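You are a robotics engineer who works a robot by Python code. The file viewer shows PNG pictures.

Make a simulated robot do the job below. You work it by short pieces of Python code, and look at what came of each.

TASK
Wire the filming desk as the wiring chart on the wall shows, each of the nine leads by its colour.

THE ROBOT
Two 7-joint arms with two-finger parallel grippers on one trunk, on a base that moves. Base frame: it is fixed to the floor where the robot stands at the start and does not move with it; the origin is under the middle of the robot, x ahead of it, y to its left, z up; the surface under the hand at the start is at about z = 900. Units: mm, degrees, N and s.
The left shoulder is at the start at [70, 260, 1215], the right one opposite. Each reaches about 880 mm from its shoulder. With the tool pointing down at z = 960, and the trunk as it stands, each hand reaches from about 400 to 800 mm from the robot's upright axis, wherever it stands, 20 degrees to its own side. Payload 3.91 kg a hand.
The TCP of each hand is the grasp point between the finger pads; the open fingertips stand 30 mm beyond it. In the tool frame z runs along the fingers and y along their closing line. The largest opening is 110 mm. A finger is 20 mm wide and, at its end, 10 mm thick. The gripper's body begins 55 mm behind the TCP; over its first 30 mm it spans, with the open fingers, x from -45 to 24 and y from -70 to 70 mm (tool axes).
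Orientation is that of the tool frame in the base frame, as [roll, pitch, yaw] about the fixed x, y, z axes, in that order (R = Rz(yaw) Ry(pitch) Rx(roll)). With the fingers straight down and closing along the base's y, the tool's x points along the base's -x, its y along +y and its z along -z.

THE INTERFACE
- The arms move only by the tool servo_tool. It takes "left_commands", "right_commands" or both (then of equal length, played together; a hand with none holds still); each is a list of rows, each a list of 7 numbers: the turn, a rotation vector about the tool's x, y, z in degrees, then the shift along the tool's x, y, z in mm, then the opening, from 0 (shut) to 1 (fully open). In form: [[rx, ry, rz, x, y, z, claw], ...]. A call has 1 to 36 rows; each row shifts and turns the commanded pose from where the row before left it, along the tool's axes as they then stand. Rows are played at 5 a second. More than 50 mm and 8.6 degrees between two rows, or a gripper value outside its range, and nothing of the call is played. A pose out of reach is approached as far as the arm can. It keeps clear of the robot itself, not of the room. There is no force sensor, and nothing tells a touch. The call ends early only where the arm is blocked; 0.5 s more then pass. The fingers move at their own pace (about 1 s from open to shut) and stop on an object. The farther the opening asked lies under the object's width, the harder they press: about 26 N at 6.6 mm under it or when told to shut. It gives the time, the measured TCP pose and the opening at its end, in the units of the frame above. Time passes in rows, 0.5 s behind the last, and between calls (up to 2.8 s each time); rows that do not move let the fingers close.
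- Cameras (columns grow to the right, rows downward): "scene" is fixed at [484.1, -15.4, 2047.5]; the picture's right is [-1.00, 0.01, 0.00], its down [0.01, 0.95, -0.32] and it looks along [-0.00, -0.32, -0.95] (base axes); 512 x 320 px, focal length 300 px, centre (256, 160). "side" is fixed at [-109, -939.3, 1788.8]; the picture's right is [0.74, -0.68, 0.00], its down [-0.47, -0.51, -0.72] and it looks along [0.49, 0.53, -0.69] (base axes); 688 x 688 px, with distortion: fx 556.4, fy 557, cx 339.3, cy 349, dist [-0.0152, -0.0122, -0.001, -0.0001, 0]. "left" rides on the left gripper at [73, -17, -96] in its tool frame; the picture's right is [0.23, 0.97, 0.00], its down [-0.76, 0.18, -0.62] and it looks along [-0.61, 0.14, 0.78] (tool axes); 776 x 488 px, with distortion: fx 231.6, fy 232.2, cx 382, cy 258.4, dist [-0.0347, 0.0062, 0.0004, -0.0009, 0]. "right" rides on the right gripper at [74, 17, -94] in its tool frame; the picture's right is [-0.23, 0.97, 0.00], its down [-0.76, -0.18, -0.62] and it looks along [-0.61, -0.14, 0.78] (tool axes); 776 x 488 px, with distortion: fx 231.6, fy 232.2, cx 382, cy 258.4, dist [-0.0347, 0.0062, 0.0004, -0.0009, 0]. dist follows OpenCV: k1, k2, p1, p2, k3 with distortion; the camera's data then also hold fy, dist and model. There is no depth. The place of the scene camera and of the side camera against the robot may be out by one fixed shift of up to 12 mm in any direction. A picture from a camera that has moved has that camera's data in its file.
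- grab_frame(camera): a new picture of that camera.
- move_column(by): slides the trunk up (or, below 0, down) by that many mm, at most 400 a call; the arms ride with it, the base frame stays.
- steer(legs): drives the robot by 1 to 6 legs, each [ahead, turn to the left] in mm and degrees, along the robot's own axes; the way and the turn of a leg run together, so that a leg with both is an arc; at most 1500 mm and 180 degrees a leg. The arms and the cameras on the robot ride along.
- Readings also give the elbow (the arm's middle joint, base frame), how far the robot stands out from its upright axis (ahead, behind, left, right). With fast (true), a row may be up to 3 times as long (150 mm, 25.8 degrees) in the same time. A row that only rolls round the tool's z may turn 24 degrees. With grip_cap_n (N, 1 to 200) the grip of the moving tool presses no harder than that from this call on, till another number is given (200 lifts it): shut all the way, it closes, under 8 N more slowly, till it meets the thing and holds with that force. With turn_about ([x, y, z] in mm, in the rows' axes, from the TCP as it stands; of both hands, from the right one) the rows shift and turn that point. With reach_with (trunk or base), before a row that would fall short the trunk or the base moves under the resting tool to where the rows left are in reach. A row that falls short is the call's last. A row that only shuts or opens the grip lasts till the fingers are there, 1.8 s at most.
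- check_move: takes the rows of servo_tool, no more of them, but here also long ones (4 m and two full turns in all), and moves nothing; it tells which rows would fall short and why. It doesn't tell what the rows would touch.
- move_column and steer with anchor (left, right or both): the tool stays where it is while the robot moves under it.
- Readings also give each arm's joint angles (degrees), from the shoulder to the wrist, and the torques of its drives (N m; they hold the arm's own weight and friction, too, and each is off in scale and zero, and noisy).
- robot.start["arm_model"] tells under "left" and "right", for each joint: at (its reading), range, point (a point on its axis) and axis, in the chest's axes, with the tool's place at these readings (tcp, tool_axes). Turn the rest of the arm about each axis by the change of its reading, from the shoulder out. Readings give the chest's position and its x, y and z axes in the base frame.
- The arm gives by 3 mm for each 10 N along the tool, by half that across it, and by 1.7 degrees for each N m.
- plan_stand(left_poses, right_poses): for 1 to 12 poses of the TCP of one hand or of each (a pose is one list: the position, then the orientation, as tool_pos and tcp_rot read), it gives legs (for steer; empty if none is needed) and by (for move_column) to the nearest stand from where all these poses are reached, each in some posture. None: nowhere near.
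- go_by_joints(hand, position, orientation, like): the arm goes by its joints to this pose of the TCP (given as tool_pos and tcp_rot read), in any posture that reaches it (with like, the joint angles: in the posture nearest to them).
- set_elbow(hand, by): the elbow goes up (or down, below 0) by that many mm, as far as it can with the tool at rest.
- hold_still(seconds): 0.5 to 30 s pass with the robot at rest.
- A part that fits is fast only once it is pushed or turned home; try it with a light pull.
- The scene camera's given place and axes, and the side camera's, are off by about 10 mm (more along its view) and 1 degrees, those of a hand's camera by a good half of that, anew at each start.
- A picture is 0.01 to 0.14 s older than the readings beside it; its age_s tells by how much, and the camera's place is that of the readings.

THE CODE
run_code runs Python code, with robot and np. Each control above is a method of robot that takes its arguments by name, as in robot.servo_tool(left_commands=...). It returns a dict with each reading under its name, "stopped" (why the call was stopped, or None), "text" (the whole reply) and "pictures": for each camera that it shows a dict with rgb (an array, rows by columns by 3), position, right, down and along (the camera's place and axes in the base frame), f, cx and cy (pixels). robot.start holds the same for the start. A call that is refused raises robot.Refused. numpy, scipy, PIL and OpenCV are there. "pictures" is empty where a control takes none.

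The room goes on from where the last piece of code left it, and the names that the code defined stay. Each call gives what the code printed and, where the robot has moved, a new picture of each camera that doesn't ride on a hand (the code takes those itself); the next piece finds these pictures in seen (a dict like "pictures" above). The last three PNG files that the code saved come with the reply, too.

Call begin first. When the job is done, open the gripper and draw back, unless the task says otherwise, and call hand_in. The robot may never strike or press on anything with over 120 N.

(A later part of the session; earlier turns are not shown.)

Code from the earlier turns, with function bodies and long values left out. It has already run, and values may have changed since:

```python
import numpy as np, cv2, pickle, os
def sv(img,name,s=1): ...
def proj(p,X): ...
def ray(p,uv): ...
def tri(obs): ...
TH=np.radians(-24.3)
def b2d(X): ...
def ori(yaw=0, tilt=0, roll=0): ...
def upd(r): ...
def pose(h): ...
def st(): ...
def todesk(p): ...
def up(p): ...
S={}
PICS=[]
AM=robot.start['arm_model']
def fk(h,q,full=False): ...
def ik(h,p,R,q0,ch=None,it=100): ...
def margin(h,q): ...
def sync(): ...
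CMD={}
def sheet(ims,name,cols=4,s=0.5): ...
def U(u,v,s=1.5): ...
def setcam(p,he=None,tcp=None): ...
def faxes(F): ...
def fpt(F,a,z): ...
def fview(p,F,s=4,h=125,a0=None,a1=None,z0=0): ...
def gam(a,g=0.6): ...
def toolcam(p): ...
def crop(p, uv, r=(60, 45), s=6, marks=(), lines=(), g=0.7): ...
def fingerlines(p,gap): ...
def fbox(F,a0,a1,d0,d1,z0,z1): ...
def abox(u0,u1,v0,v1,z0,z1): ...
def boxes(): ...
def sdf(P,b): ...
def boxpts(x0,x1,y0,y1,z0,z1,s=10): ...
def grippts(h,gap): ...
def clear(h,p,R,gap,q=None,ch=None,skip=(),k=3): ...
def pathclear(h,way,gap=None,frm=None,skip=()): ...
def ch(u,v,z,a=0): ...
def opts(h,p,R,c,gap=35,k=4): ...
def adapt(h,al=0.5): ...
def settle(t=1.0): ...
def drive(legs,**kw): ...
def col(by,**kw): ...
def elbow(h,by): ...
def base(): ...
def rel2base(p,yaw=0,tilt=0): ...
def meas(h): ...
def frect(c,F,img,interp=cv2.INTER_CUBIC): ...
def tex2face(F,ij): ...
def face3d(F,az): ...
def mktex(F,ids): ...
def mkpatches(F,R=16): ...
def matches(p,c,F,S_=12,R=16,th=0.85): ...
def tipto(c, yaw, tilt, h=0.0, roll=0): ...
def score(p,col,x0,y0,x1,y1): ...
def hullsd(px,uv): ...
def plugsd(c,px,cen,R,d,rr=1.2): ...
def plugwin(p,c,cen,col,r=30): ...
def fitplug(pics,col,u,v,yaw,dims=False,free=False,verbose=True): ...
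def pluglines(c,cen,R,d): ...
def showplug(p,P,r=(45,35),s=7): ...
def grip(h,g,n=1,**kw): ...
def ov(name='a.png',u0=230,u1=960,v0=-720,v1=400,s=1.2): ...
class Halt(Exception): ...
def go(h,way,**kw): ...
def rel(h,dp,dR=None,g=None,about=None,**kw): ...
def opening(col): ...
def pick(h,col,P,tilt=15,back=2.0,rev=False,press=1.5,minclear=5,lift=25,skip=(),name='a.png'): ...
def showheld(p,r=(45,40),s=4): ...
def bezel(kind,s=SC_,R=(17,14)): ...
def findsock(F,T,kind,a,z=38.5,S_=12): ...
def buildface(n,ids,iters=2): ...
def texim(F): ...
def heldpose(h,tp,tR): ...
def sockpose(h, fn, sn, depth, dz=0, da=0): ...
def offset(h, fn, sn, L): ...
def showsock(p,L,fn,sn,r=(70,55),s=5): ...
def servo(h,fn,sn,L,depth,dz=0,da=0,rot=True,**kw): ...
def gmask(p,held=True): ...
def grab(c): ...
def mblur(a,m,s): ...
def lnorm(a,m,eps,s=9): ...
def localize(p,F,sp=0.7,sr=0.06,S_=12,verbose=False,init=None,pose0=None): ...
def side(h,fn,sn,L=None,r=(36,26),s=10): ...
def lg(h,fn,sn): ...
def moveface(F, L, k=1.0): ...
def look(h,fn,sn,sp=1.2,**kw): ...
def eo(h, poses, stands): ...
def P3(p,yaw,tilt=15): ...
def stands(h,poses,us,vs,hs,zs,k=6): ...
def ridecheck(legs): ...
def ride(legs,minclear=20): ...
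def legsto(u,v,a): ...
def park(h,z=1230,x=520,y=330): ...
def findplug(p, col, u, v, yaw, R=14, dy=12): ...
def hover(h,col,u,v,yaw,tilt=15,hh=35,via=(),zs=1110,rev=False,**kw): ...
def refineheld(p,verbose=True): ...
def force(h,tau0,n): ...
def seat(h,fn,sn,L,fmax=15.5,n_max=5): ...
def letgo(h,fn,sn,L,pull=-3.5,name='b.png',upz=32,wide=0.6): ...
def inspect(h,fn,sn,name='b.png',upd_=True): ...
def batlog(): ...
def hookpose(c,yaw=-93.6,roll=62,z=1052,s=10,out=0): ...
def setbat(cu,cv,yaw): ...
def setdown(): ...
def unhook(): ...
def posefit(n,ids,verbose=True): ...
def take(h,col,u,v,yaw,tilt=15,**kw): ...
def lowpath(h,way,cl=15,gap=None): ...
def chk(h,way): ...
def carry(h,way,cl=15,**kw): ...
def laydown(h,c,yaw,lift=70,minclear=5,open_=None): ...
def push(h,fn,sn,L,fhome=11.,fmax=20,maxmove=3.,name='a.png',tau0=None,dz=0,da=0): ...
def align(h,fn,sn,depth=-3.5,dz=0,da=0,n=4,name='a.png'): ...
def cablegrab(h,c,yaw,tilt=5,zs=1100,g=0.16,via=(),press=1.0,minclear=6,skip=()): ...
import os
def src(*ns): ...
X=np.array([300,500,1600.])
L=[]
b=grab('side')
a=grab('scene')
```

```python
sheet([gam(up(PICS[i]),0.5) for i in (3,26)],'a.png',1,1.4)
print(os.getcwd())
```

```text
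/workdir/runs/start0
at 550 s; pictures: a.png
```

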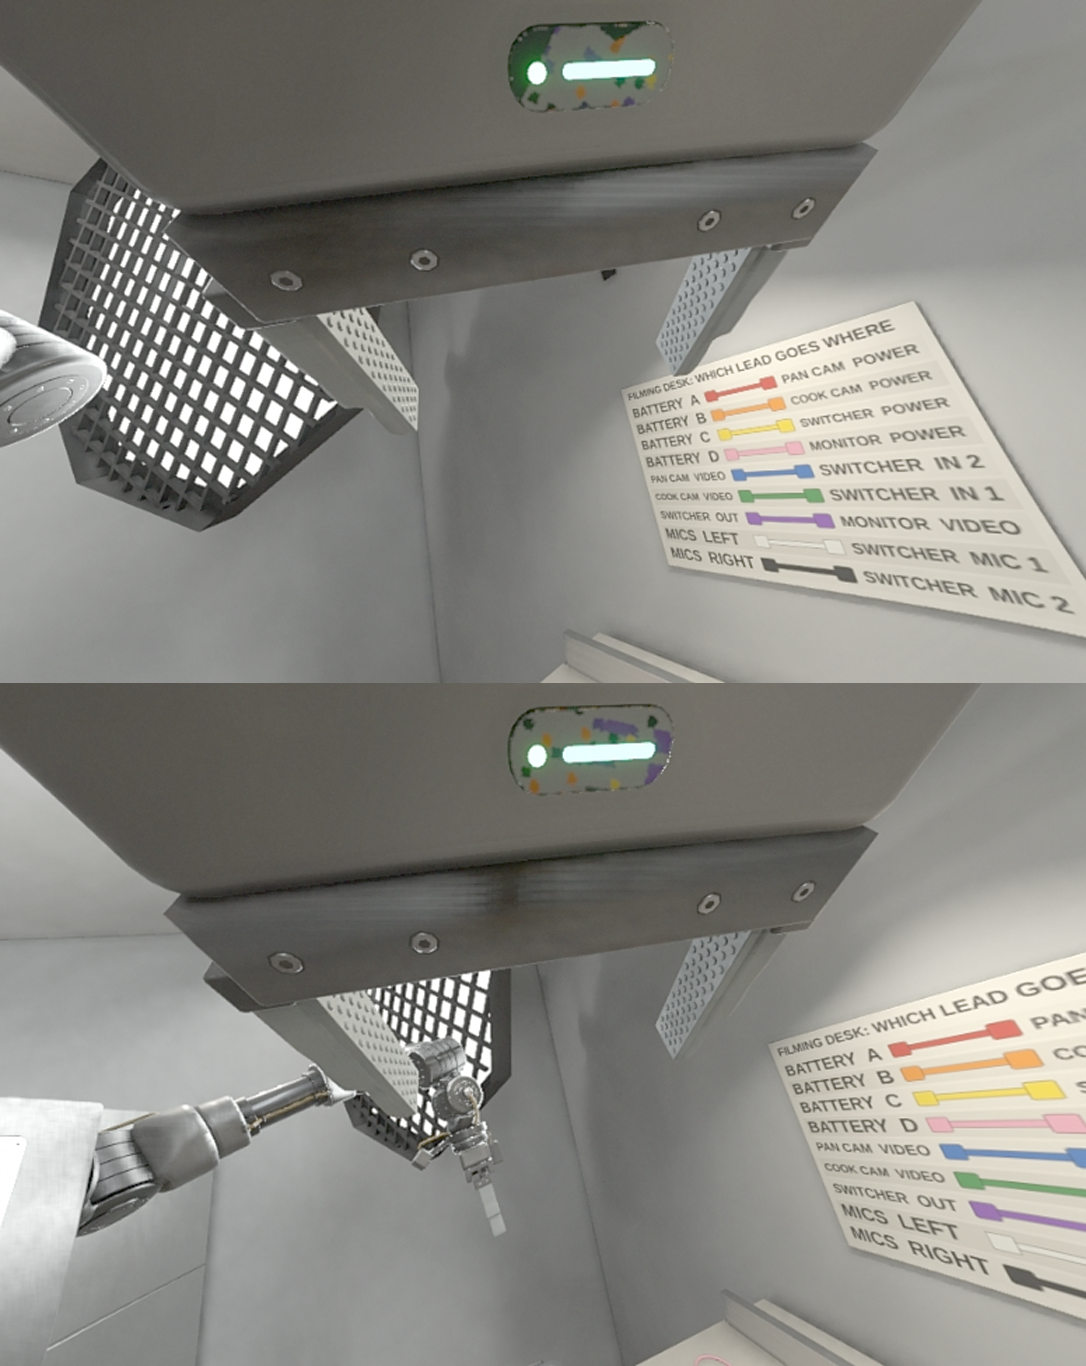

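```python
sd=todesk(robot.start['pictures']['side']); p3=setcam(PICS[3]); p26=setcam(PICS[26])
print(tri([(p3,U(365,408,1.4)),(p26,U(512,389,1.4)),(sd,(355/1.5,13/1.5))]))
print(tri([(p3,U(200,532,1.4)),(p26,U(417,482,1.4)),(sd,(225/1.5,78/1.5))]))
print(tri([(p3,U(77,482,1.4)),(p26,U(350,444,1.4))]))
sheet([gam(up(PICS[i]),0.5) for i in (4,25)],'a.png',1,1.4)
```

```text
(array([ 501.99131159,  471.08847474, 1497.90405248]), [[-0.6, 1.1], [-0.9, -0.8], [-2.0, -0.2]])
(array([ 263.11758699,  701.73081962, 1336.64403182]), [[-11.6, 9.4], [-7.1, 5.3], [-16.7, 15.3]])
(array([  61.69216374,  750.58374282, 1457.77960302]), [[1.3, 0.5], [-0.6, -0.3]])
at 550 s; pictures: a.png
```

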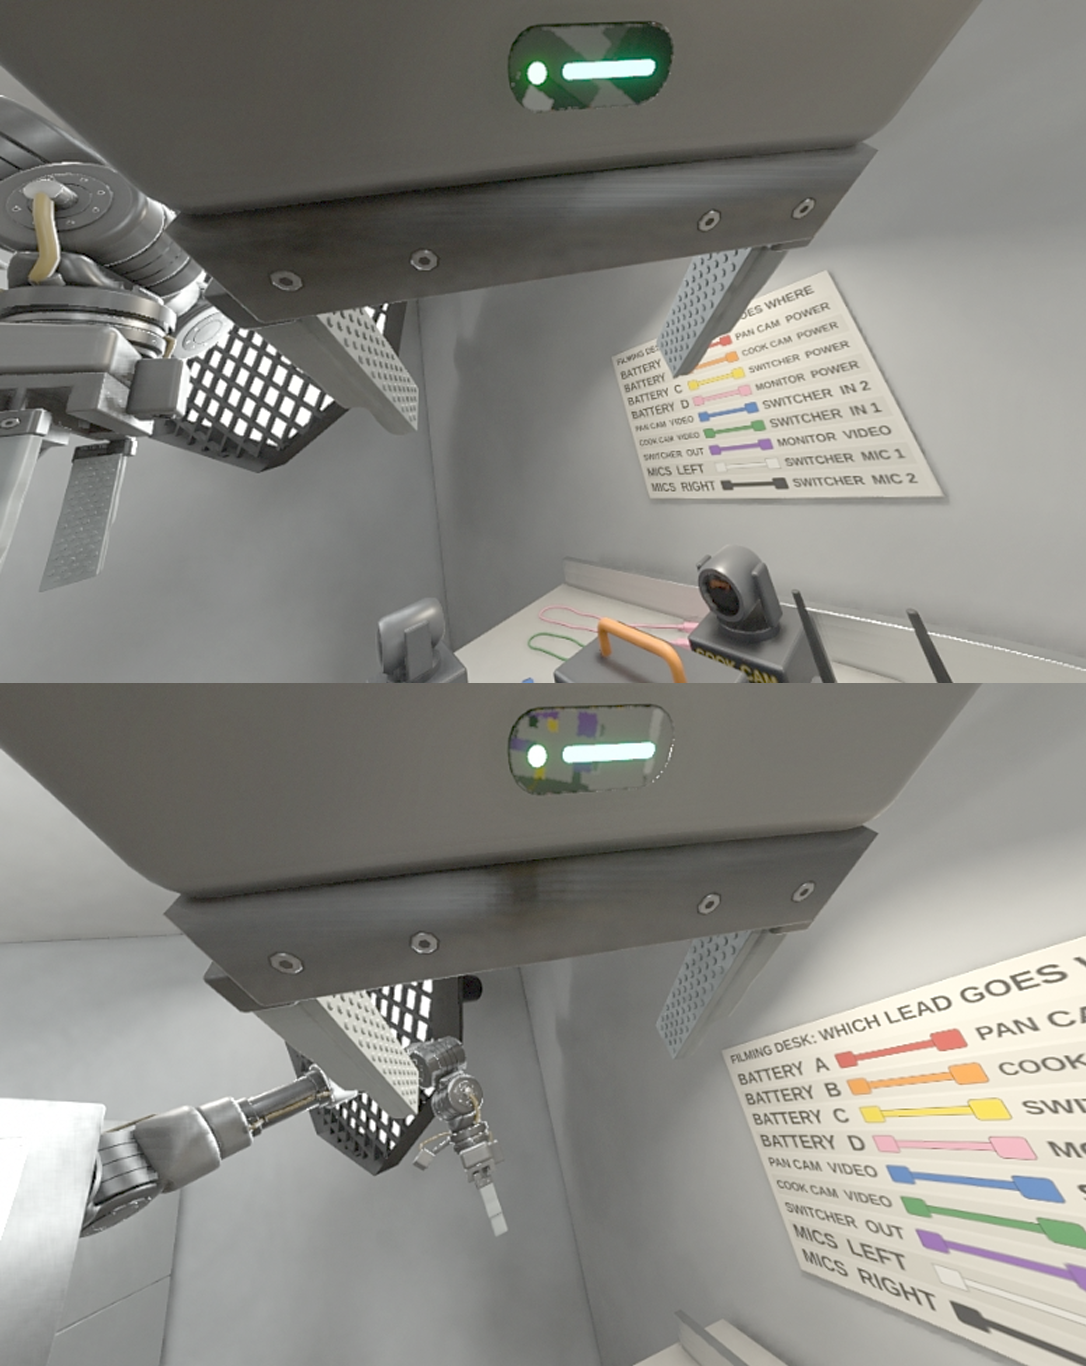

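```python
p4=setcam(PICS[4]); p25=setcam(PICS[25]); u_=lambda x,y:U(x,y,1.4)
C=[tri([(p3,u_(365,408)),(p26,u_(512,389)),(sd,(355/1.5,13/1.5))]),
tri([(p3,u_(200,532)),(p4,u_(260,472)),(p25,u_(376,493))]),
tri([(p3,u_(77,482)),(p25,u_(315,449)),(p26,u_(350,444))]),
tri([(p3,u_(43,310)),(p25,u_(285,360))])]
for c in C: print(np.round(c[0]),c[1])
Q=np.array([c[0] for c in C]); m=Q.mean(0); w=np.linalg.svd(Q-m)[2]; print(w[2],(Q-m)@w[2],np.linalg.norm(np.diff(Q,axis=0),axis=1))
print('elbow dist',(b2d(S['left_elbow'])-m)@w[2])
```

```text
[ 502.  471. 1498.] [[-0.6, 1.1], [-0.9, -0.8], [-2.0, -0.2]]
[ 238.  762. 1317.] [[-1.2, 0.5], [0.1, -0.7], [0.7, 0.4]]
[ -24. 1074. 1482.] [[2.1, -0.0], [0.2, -0.9], [-1.0, 0.9]]
[  47.  610. 1717.] [[-15.9, -10.8], [8.7, 5.8]]
[-0.60294315 -0.54044237 -0.58684036] [-45.0172454   63.44672804 -44.37503129  25.94554865] [432.75667717 439.55634906 524.86060634]
elbow dist 117.54392686372661
at 550 s; pictures: none, as the robot has not moved
```

```python
nL=np.array([-0.603,-0.540,-0.587]); tL=np.array([0.667,-0.745,0]); sL=np.cross(nL,tL); sL*=np.sign(sL[2])
cL=np.array([238,762,1317.])+sL*560; cL=cL+nL*((m-cL)@nL+25)
_boxes0=boxes
def boxes():
    B=_boxes0(); B.pop('lamp')
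    for k in range(4):
        a=np.radians(22.5+45*k); e1=tL*np.cos(a)+sL*np.sin(a); e2=np.cross(nL,e1)
        B['lamp%d'%k]=(cL-nL*200,np.c_[e1,e2,nL],np.array([560,232,200.]))
    return B
print(cL,clear('left',*pose('left'),110,S['left_joint angles']))
elbow('left',-150); st()
print(clear('left',*pose('left'),110,S['left_joint angles']))
print(ridecheck([[0,34]]),ridecheck([[0,34],[160,6]]))
```

```text
[  16.10019032  563.33772148 1792.65879887] [(8, 'lamp2', 'elbow'), (8, 'lamp3', 'elbow'), (71, 'lamp0', 'elbow')]
elbow [ 314.  346. 1510.] [106.4, 38.0, -100.7, 107.8, -82.4, 8.5, 139.8] None
left [ 473.6  147.4 1231.5] ytr [-15.7   4.8  -0.1] gap 109.8 q [106.4, 38.0, -100.7, 107.8, -82.4, 8.5, 139.8] elb [ 314.  346. 1510.]
right [ 536.  -413.1 1399. ] ytr [-176.7    9.8    0.1] gap 3.0 q [137.3, 18.1, -142.8, 79.6, -76.8, 56.6, -47.1] elb [ 329. -487. 1677.]
base [ -31. -148.] 4.2 chest z 1422.6 t 550.9 None
[(22, 'lamp2', 'elbow'), (22, 'lamp3', 'elbow'), (108, 'lamp0', 'elbow')]
((33, 'lamp2', 'elbow', 'left'), array([ -31., -148.,   38.])) ((0, 'lamp2', 'j5', 'left'), array([ 89., -43.,  44.]))
at 551 s; pictures: scene, side
```

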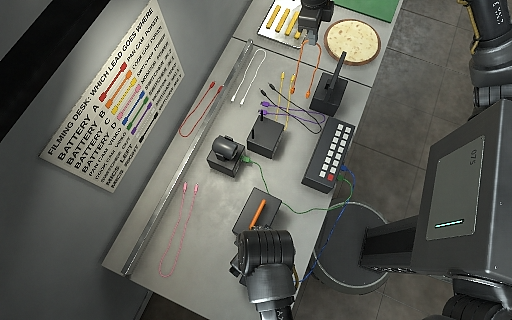

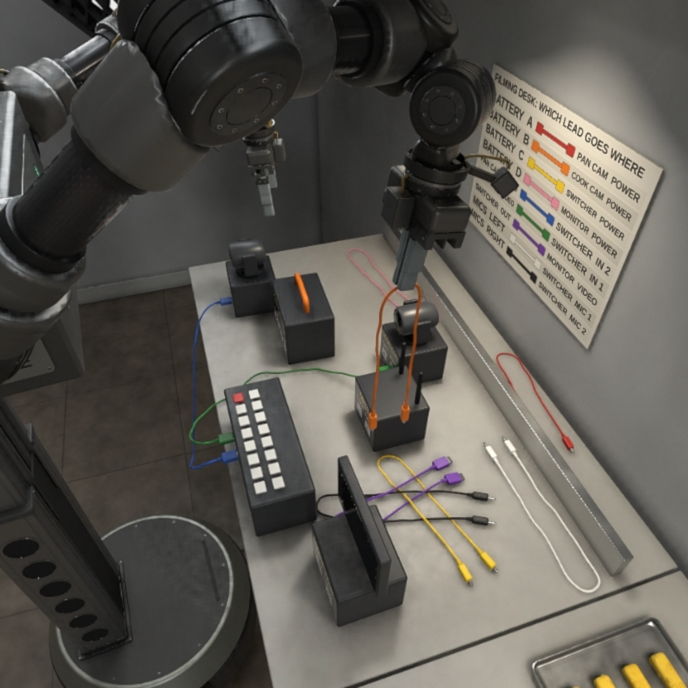

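```python
q0=np.array(S['left_joint angles'])
for rp,yw,tl in [((230,480,1020),-20,0),((250,500,1050),0,10),((300,450,1050),-20,10),((350,330,1120),-20,10),((380,300,1140),-30,25),((200,560,1050),0,0),((300,350,1050),-20,0)]:
    p,R=rel2base(rp,yw,tl); q,ok=ik('left',p,R,q0,None,200)
    c=ch(100,-50,1425,45); P_,RR=fk('left',q); 
    print(rp,np.round(p),ok,np.round(q),round(margin('left',q)),'elb z',round(1425+fk('left',q,True)[2][3][2]),clear('left',c[0]+c[1]@P_,c[1]@RR,110,q,c,k=1),chk('left',[([p[0],p[1],1200],R),(p,R)])[:90])
print(AM['left']['range'])
```

```text
(230, 480, 1020) [ 163.  347. 1020.] True [  82.   90. -121.  131.  -59.  -25.  105.] 13 elb z 1405 [(334, 'lamp1', 'j5')] left hand would fall short: row 1, 2 (row 1: joint 4 at its end (1 is at the shoulder); sh
(250, 500, 1050) [ 182.  369. 1050.] True [  94.  100. -124.  133.  -58.  -25.  115.] 11 elb z 1404 [(342, 'lamp1', 'j5')] left hand would fall short: row 1, 2 (row 1: joint 4 at its end (1 is at the shoulder); sh
(300, 450, 1050) [ 235.  322. 1050.] True [  81.   87. -112.  133.  -57.  -24.  108.] 11 elb z 1406 [(294, 'lamp1', 'j5')] left hand would fall short: row 1, 2 (row 1: joint 3, 4 at its end (1 is at the shoulder);
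(350, 330, 1120) [ 294.  206. 1120.] False [ 116.   52. -144.  141.  -50.  -20.  145.] 3 elb z 1512 [(140, 'lamp0', 'elbow')] left hand would fall short: row 1, 2 (row 1: joint 4 at its end (1 is at the shoulder); sh
(380, 300, 1140) [ 326.  179. 1140.] False [ 117.   58. -144.  141.  -38.  -27.  125.] 3 elb z 1501 [(171, 'lamp0', 'elbow')] left hand would fall short: row 1, 2 (row 1: joint 3, 4 at its end (1 is at the shoulder);
(200, 560, 1050) [ 127.  425. 1050.] True [  91.  106. -117.  125.  -68.  -15.  106.] 16 elb z 1410 [(352, 'lamp0', 'j5')] left hand would fall short: row 1, 2 (row 1: joint 3, 5 at its end (1 is at the shoulder);
(300, 350, 1050) [ 243.  223. 1050.] True [  87.   59. -119.  140.  -70.  -25.  147.] 4 elb z 1398 [(223, 'lamp0', 'elbow')] left hand would fall short: row 1, 2 (row 1: joint 4 at its end (1 is at the shoulder); sh
[[-66.0, 170.0], [-23.0, 147.0], [-147.0, 147.0], [2.0, 144.0], [-84.0, 84.0], [-115.0, 115.0], [-172.0, 172.0]]
at 551 s; pictures: scene, side
```

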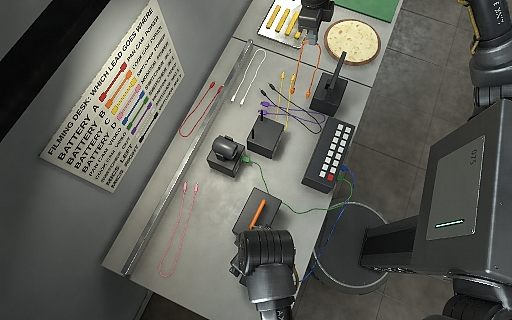

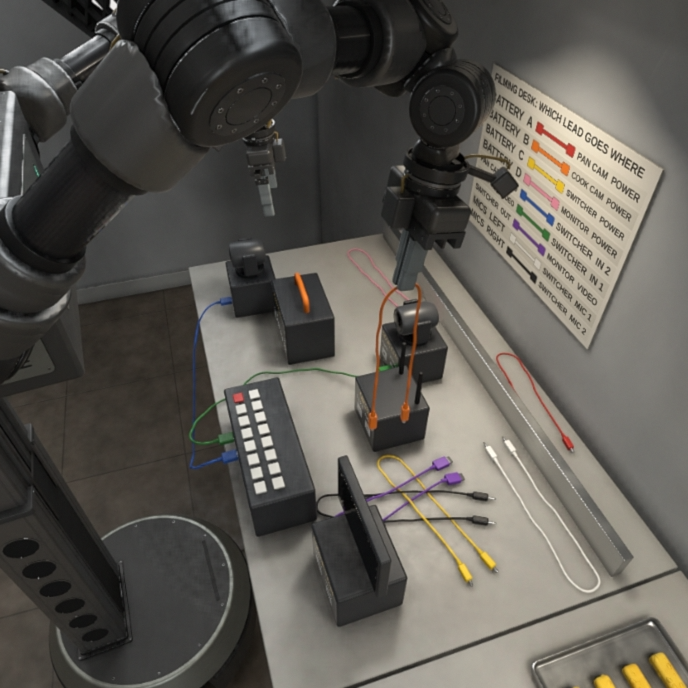

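```python
W=[rel2base((500,270,1170),-20,5),rel2base((420,480,1150),-10,5),rel2base((300,550,1030),0,5)]
print(pathclear('left',W),chk('left',W))
go('left',W,step=30); st()
print(ridecheck([[0,34]]),ridecheck([[0,34],[160,6]]))
```

```text
[(25, 'lamp2', 'elbow'), (34, 'panhead', 'finger'), (68, 'panhead', 'finger')] every row is in reach
left at [ 228.3  422.9 1030.4] err [0.4 0.8 0.4] [0.1 0.2 0. ] gap 109.8
left [ 228.3  422.9 1030.4] ytr [4.2 4.8 0.1] gap 109.8 q [98.3, 91.5, -128.8, 115.6, -57.5, -14.6, 110.0] elb [  12.  493. 1407.]
right [ 535.8 -412.5 1399. ] ytr [-176.7    9.9    0.1] gap 3.0 q [137.1, 18.3, -142.4, 79.8, -76.9, 56.3, -47.0] elb [ 332. -489. 1672.]
base [ -31. -148.] 4.2 chest z 1424.7 t 555.7 None
((163, 'lamp3', 'j5', 'right'), array([ -31., -148.,   38.])) ((140, 'lamp3', 'j5', 'right'), array([ 89., -43.,  44.]))
at 556 s; pictures: scene, side
```

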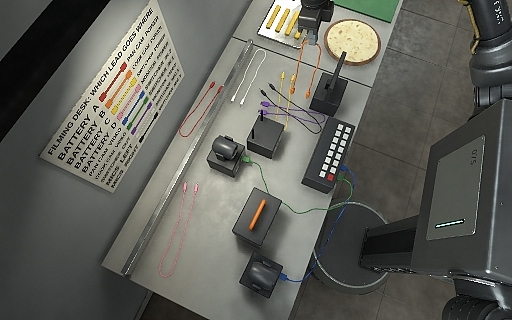

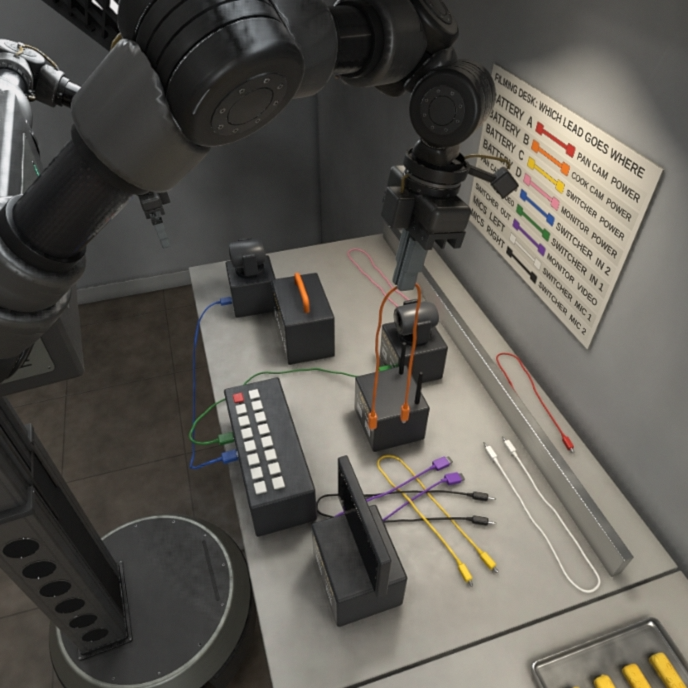

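```python
def drive(legs,**kw):
    r=upd(robot.steer(legs=[[float(a),float(b)] for a,b in legs],**kw)); s=r['stopped']; settle(1.5); sync()
    b=S['robot x, y, heading']; print('base',np.round(b2d([b[0],b[1],0])[:2]),round(b[2]-np.degrees(TH),1),s)
    if s: raise Halt('base stopped')
ride([[0,17]]); ride([[0,17]]); st()
go('right',[([580,-50,1370],ori(205,10))],step=12)
ride([[165,6]]); st()
```

```text
base [ -31. -148.] 4.2 stopped in leg 1: the robot was blocked (the scanner: something stands in an arm's way); the commanded pose is now the measured one
Traceback (most recent call last):
  File "code120", line 5, in <module>
    ride([[0,17]]); ride([[0,17]]); st()
    ~~~~^^^^^^^^^^
  File "code120", line 4, in drive
    if s: raise Halt('base stopped')
          ^^^^^^^^^^^^^^^^^^^^^^^^^^
Halt: base stopped
at 559 s; pictures: scene, side
```

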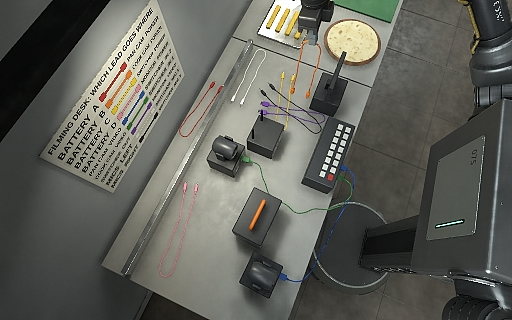

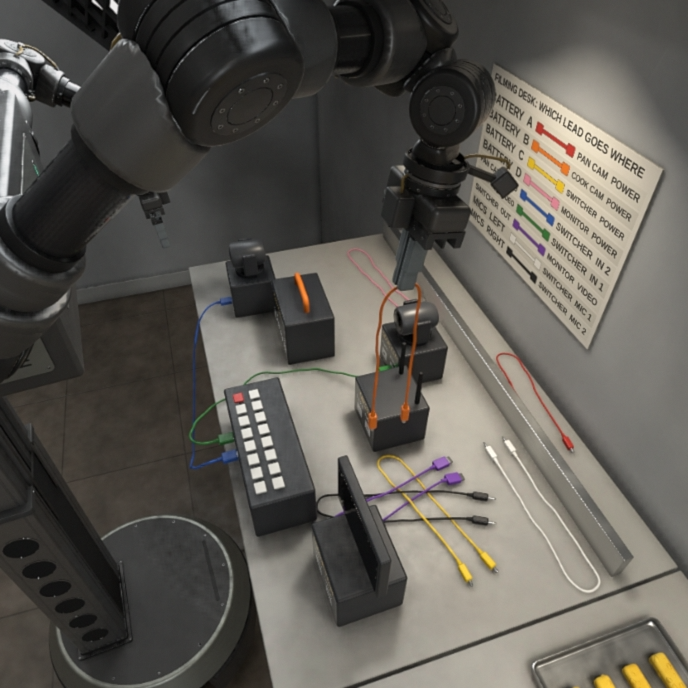

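```python
print(p3['position'],ray(p3,u_(610,272)))
for p,yw,tl in [((200,300,1200),-60,85),((200,250,1200),-60,95),((250,330,1200),-60,80),((280,200,1250),-55,90),((300,150,1300),-50,90)]:
    print(p,yw,tl,pathclear('left',[([228,423,1150],ori(-20,30)),(p,ori(yw,tl))]),chk('left',[([228,423,1150],ori(-20,30)),(p,ori(yw,tl))])[:160])
```

```text
[ 341.49171426 -317.23382592 1372.76721989] [0.76489139 0.50406117 0.40107793]
(200, 300, 1200) -60 85 [(164, 'pan', 'finger'), (156, 'panhead', 'finger')] every row is in reach
(200, 250, 1200) -60 95 [(164, 'pan', 'finger'), (141, 'panhead', 'finger')] every row is in reach
(250, 330, 1200) -60 80 [(164, 'pan', 'finger'), (146, 'panhead', 'finger')] every row is in reach
(280, 200, 1250) -55 90 [(164, 'pan', 'finger'), (126, 'panhead', 'finger')] every row is in reach
(300, 150, 1300) -50 90 [(164, 'pan', 'finger'), (141, 'panhead', 'finger')] left hand would fall short: row 2 (row 2: joint 4 at its end (1 is at the shoulder); short by 51.0 mm and 10.0 degrees; the last pose is in reach with the trunk
at 559 s; pictures: scene, side
```

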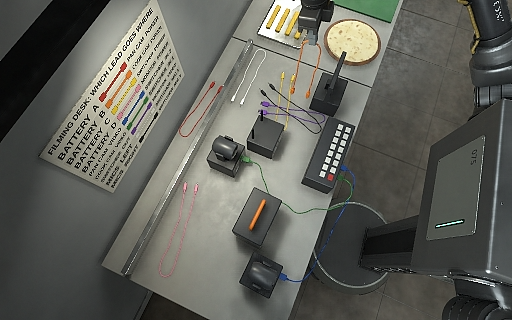

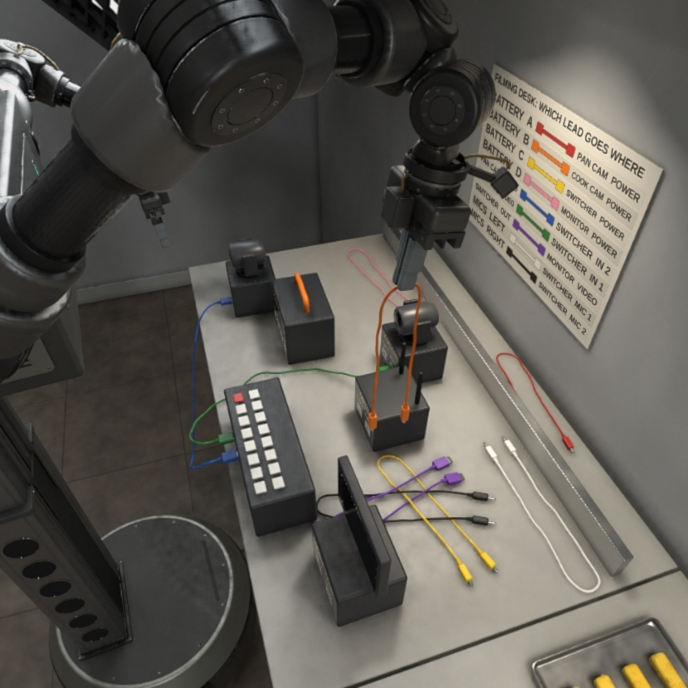

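```python
go('left',[([228,423,1150],ori(-20,30)),((220,330,1200),ori(-60,85))],step=30); a=grab('left')
go('left',[((230,330,1220),ori(-55,110))],step=30); b=grab('left')
sheet([gam(up(a),.6),gam(up(b),.6)],'a.png',1,1.4); print(a['id'],b['id'])
```

```text
left at [ 221.1  330.1 1199.4] err [ 1.1  0.1 -0.6] [-0.   0.   0.1] gap 109.8
left at [ 227.6  329.  1220.1] err [-2.4 -1.   0.1] [ 0.1  0.2 -0.4] gap 109.8
252 253
at 563 s; pictures: scene, side, a.png
```

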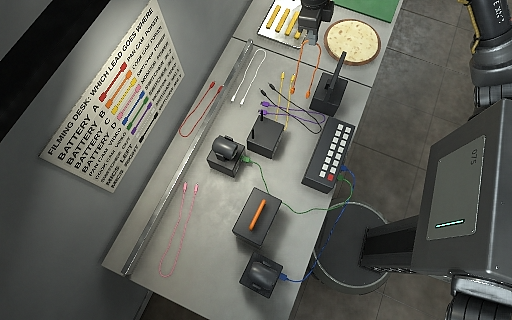

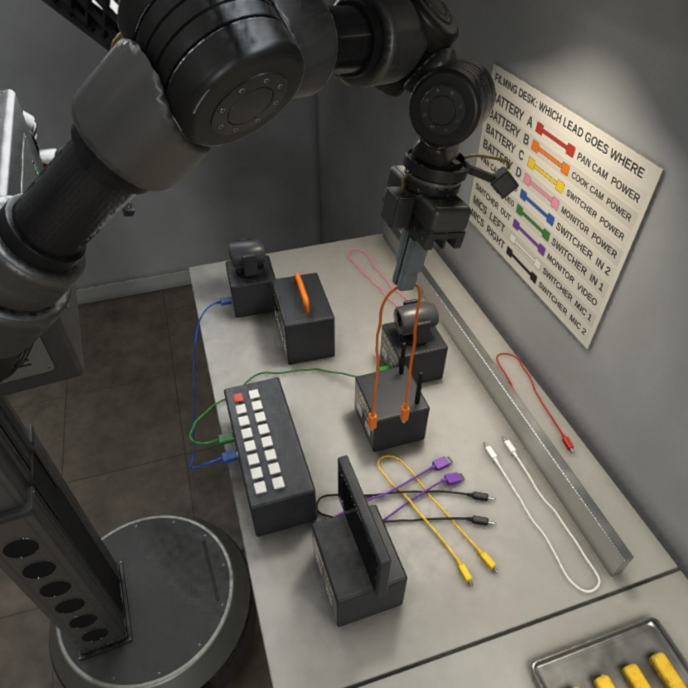

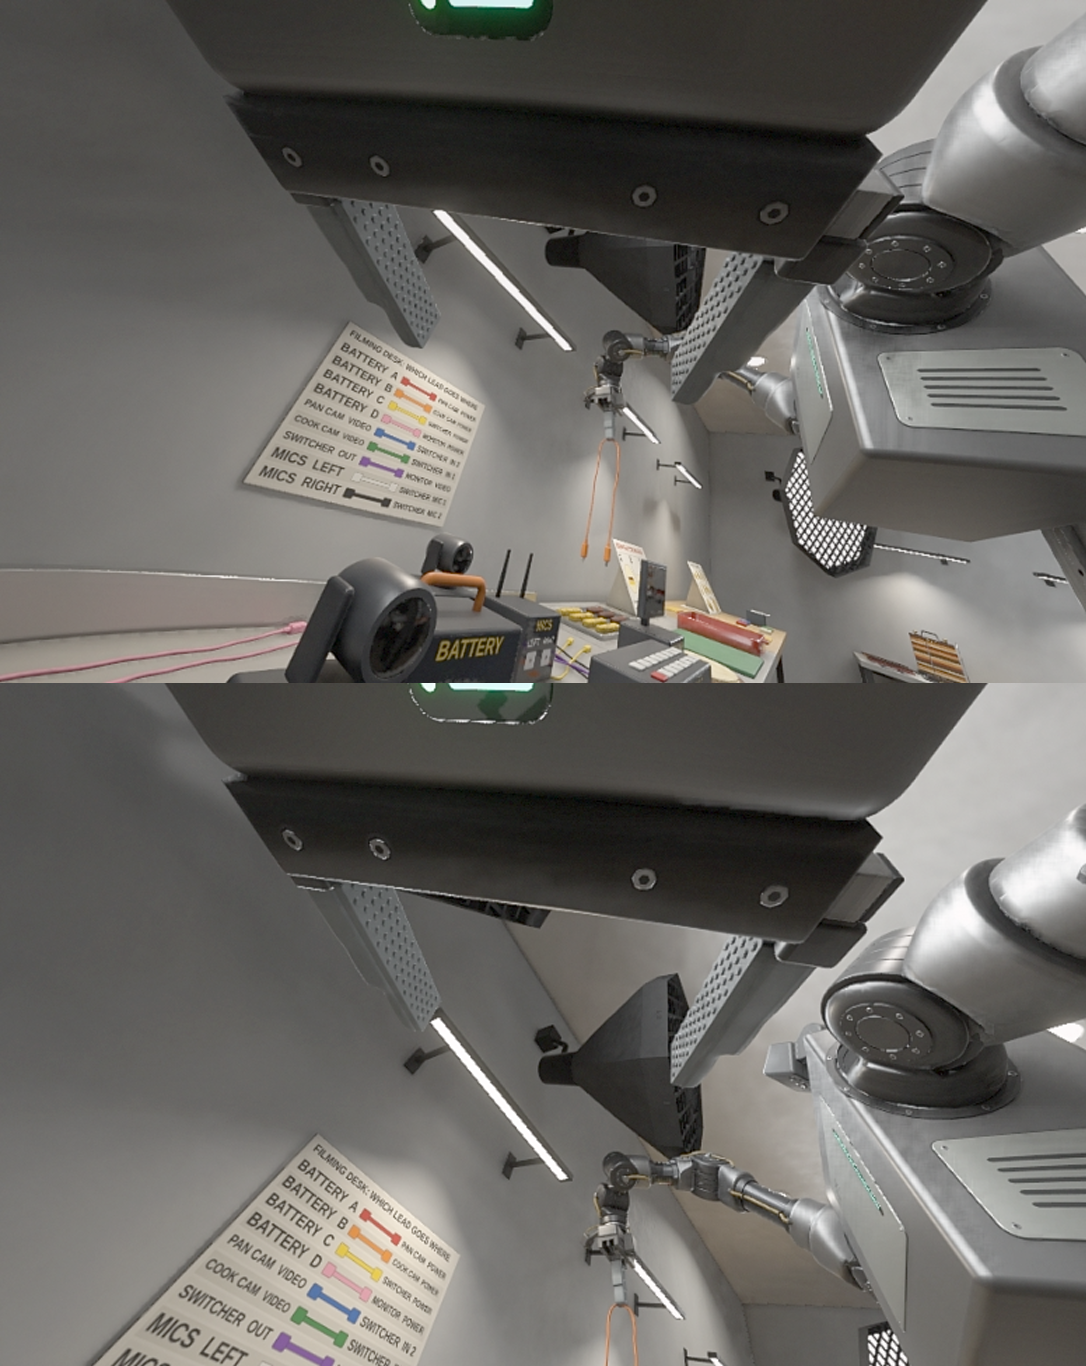

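```python
c1=crop(b,u_(660,1140-683),(70,50),7,g=0.6)
go('right',[([560,-470,1300],ori(183,10))],step=12)
b2=grab('left')
go('left',[((420,60,1250),ori(-70,108))],step=30); b3=grab('left')
sv(c1,'a.png'); sheet([gam(up(b2),.6),gam(up(b3),.6)],'b.png',1,1.4); print(b2['id'],b3['id']); st()
```

```text
right at [ 560.2 -470.8 1300.4] err [ 0.2 -0.8  0.4] [-0.   0.  -0.3] gap 3.0
NOT MOVED left hand would fall short: row 1 (row 1: joint 2, 3 at its end (1 is at the shoulder); short by 192.0 mm and 8.0 degrees; another posture of the arm reaches the last pose; with reach_with the robot looks for a place from which the rows are in reach)
Traceback (most recent call last):
  File "code123", line 4, in <module>
    go('left',[((420,60,1250),ori(-70,108))],step=30); b3=grab('left')
    ~~^^^^^^^^^^^^^^^^^^^^^^^^^^^^^^^^^^^^^^^^^^^^^^^
  File "code49", line 5, in go
    if not _go(h,way,**kw): raise Halt('move not made or stopped')
                            ^^^^^^^^^^^^^^^^^^^^^^^^^^^^^^^^^^^^^^
Halt: move not made or stopped
at 567 s; pictures: scene, side
```

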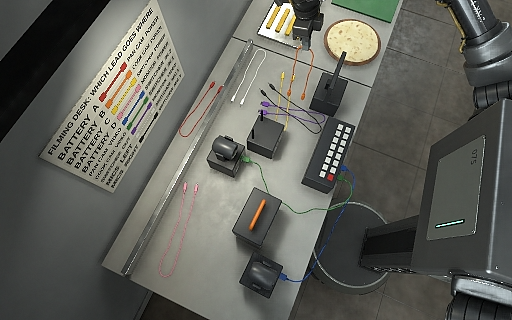

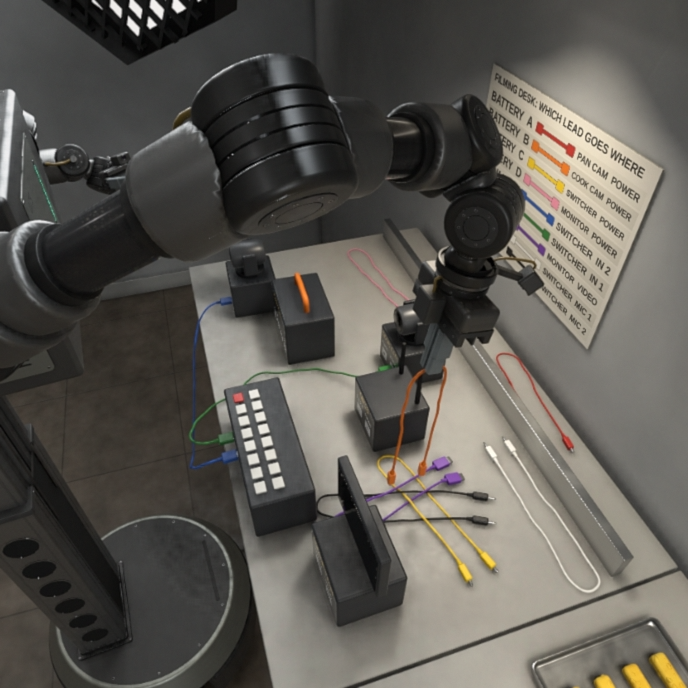

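```python
for p,yw,tl in [((520,200,1250),-55,108),((560,150,1250),-50,108),((500,250,1250),-60,108),((600,100,1250),-45,108),((650,150,1250),-45,108)]:
    t=chk('left',[(p,ori(yw,tl))]); print(p,pathclear('left',[(p,ori(yw,tl))]),t[:100])
    if t.startswith('every'): best=(p,ori(yw,tl))
go('left',[best],step=30); b3=grab('left')
sv(c1,'a.png'); sheet([gam(up(b2),.6),gam(up(b3),.6)],'b.png',1,1.4); print(b2['id'],b3['id']); st()
```

```text
(520, 200, 1250) [(29, 'panhead', 'camera')] left hand would fall short: row 1 (row 1: joint 1, 3 at its end (1 is at the shoulder); short by 185
(560, 150, 1250) [(18, 'panhead', 'camera')] left hand would fall short: row 1 (row 1: joint 1, 2, 3 at its end (1 is at the shoulder); short by 
(500, 250, 1250) [(62, 'panhead', 'camera')] left hand would fall short: row 1 (row 1: joint 1, 3 at its end (1 is at the shoulder); short by 162
(600, 100, 1250) [(13, 'panhead', 'camera')] left hand would fall short: row 1 (row 1: joint 1, 2, 3 at its end (1 is at the shoulder); short by 
(650, 150, 1250) [(18, 'panhead', 'camera')] left hand would fall short: row 1 (row 1: joint 1, 2, 3 at its end (1 is at the shoulder); short by 
Traceback (most recent call last):
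  File "code124", line 4, in <module>
    go('left',[best],step=30); b3=grab('left')
               ^^^^
NameError: name 'best' is not defined
at 568 s; pictures: scene, side
```

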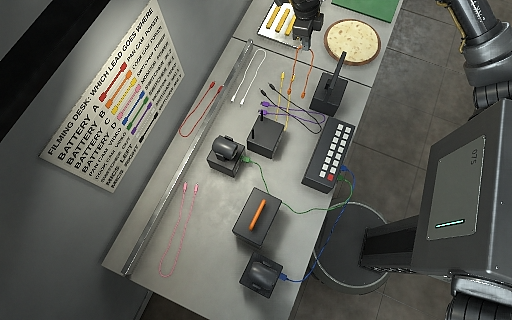

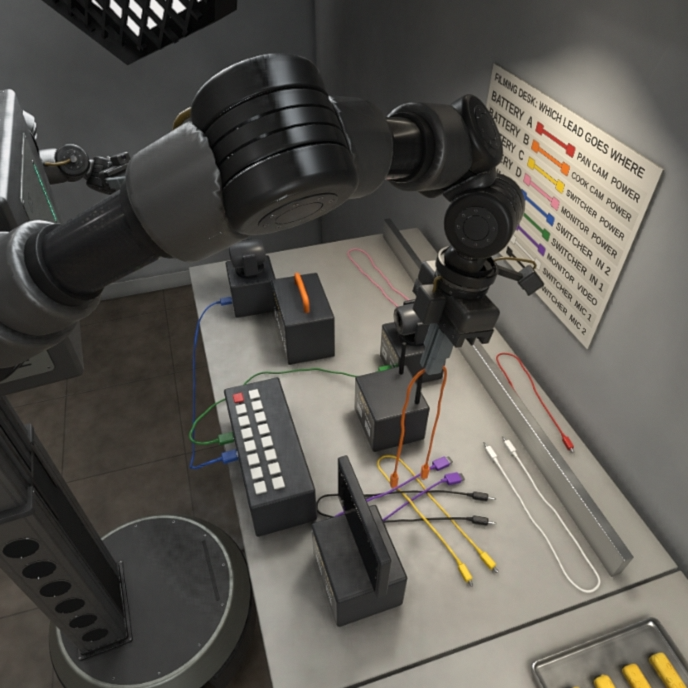

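```python
st()
sv(c1,'a.png'); sv(crop(b2,u_(640,1090-683),(110,90),5,g=0.55),'b.png')
for dp,yw,tl in [((0,-150,0),-55,110),((100,-100,0),-40,105),((100,0,0),-40,105),((150,-50,50),-40,100),((0,0,150),-55,100),((-100,150,0),-55,105),((200,0,0),-30,100)]:
    p=CMD['left'][0]+dp; t=chk('left',[(p,ori(yw,tl))]); print(dp,pathclear('left',[(p,ori(yw,tl))]),t[:110])
```

```text
left [ 227.8  329.2 1219.9] ytr [-55.3 109.7  -0.2] gap 109.8 q [135.6, 133.4, -141.6, 105.8, -33.0, 71.4, 44.7] elb [-152.  388. 1234.]
right [ 560.2 -470.8 1300.4] ytr [-177.3   10.     0. ] gap 3.0 q [127.3, 25.7, -143.7, 79.5, -70.3, 45.8, -47.0] elb [ 362. -533. 1620.]
base [ -31. -148.] 4.2 chest z 1424.8 t 566.6 None
(0, -150, 0) [(141, 'panhead', 'body')] left hand would fall short: row 1 (row 1: joint 2, 3 at its end (1 is at the shoulder); short by 19.0 mm and 0
(100, -100, 0) [(99, 'panhead', 'camera')] left hand would fall short: row 1 (row 1: joint 2, 3 at its end (1 is at the shoulder); short by 20.0 mm and 2
(100, 0, 0) [(141, 'panhead', 'finger')] every row is in reach
(150, -50, 50) [(114, 'panhead', 'camera')] every row is in reach
(0, 0, 150) [(172, 'lamp2', 'mount')] every row is in reach
(-100, 150, 0) [(190, 'panhead', 'finger')] every row is in reach
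(200, 0, 0) [(102, 'panhead', 'camera')] left hand would fall short: row 1 (row 1: joint 1, 3 at its end (1 is at the shoulder); short by 15.0 mm and 2
at 568 s; pictures: scene, side, a.png, b.png
```

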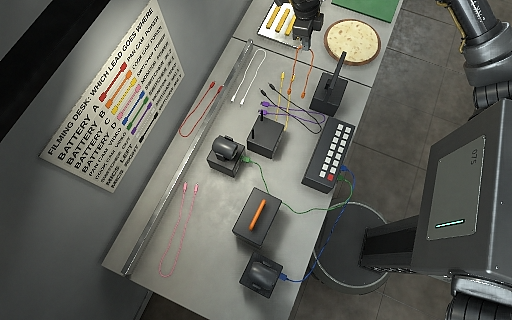

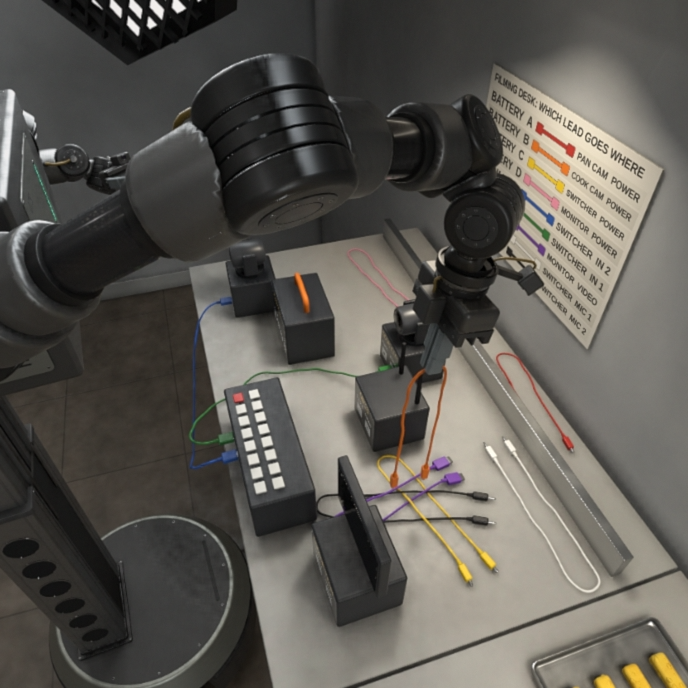

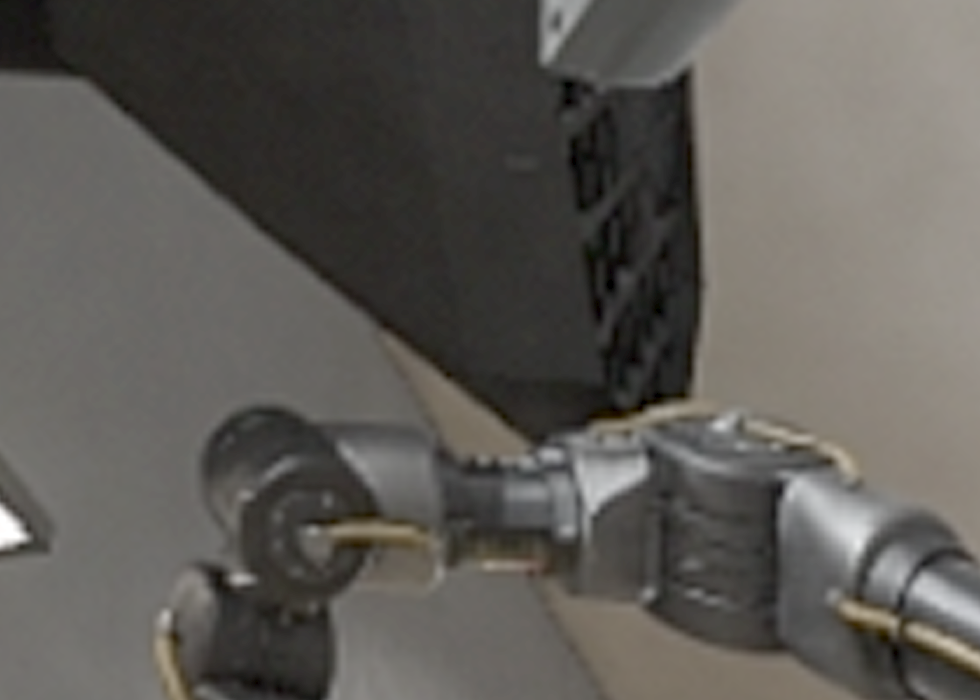

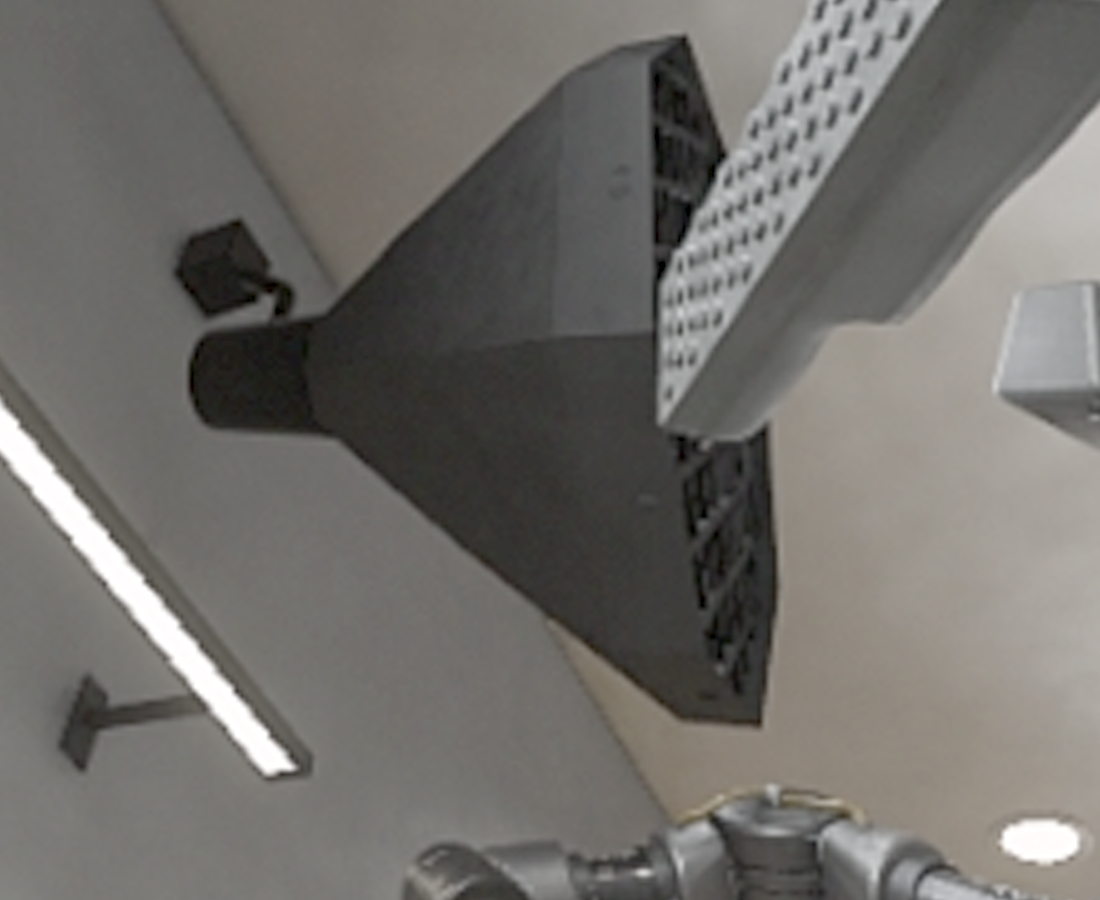

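```python
p0=CMD['left'][0].copy()
go('left',[(p0+[150,-50,50],ori(-40,100))],step=30); b3=grab('left')
go('left',[(p0,ori(-55,108)),(p0+[-40,100,0],ori(-50,100))],step=30); b4=grab('left')
sheet([gam(up(b3),.55),gam(up(b4),.55)],'b.png',1,1.4); print(b2['id'],b3['id'],b4['id'])
```

```text
left at [ 379.5  281.3 1267.2] err [ 0.4  1.7 -2.8] [-0.2 -0.1 -0.2] gap 109.8
left at [ 187.4  429.7 1221.3] err [-1.6  0.1  1.3] [ 0.  -0.  -0.1] gap 109.8
254 255 256
at 572 s; pictures: scene, side, b.png
```

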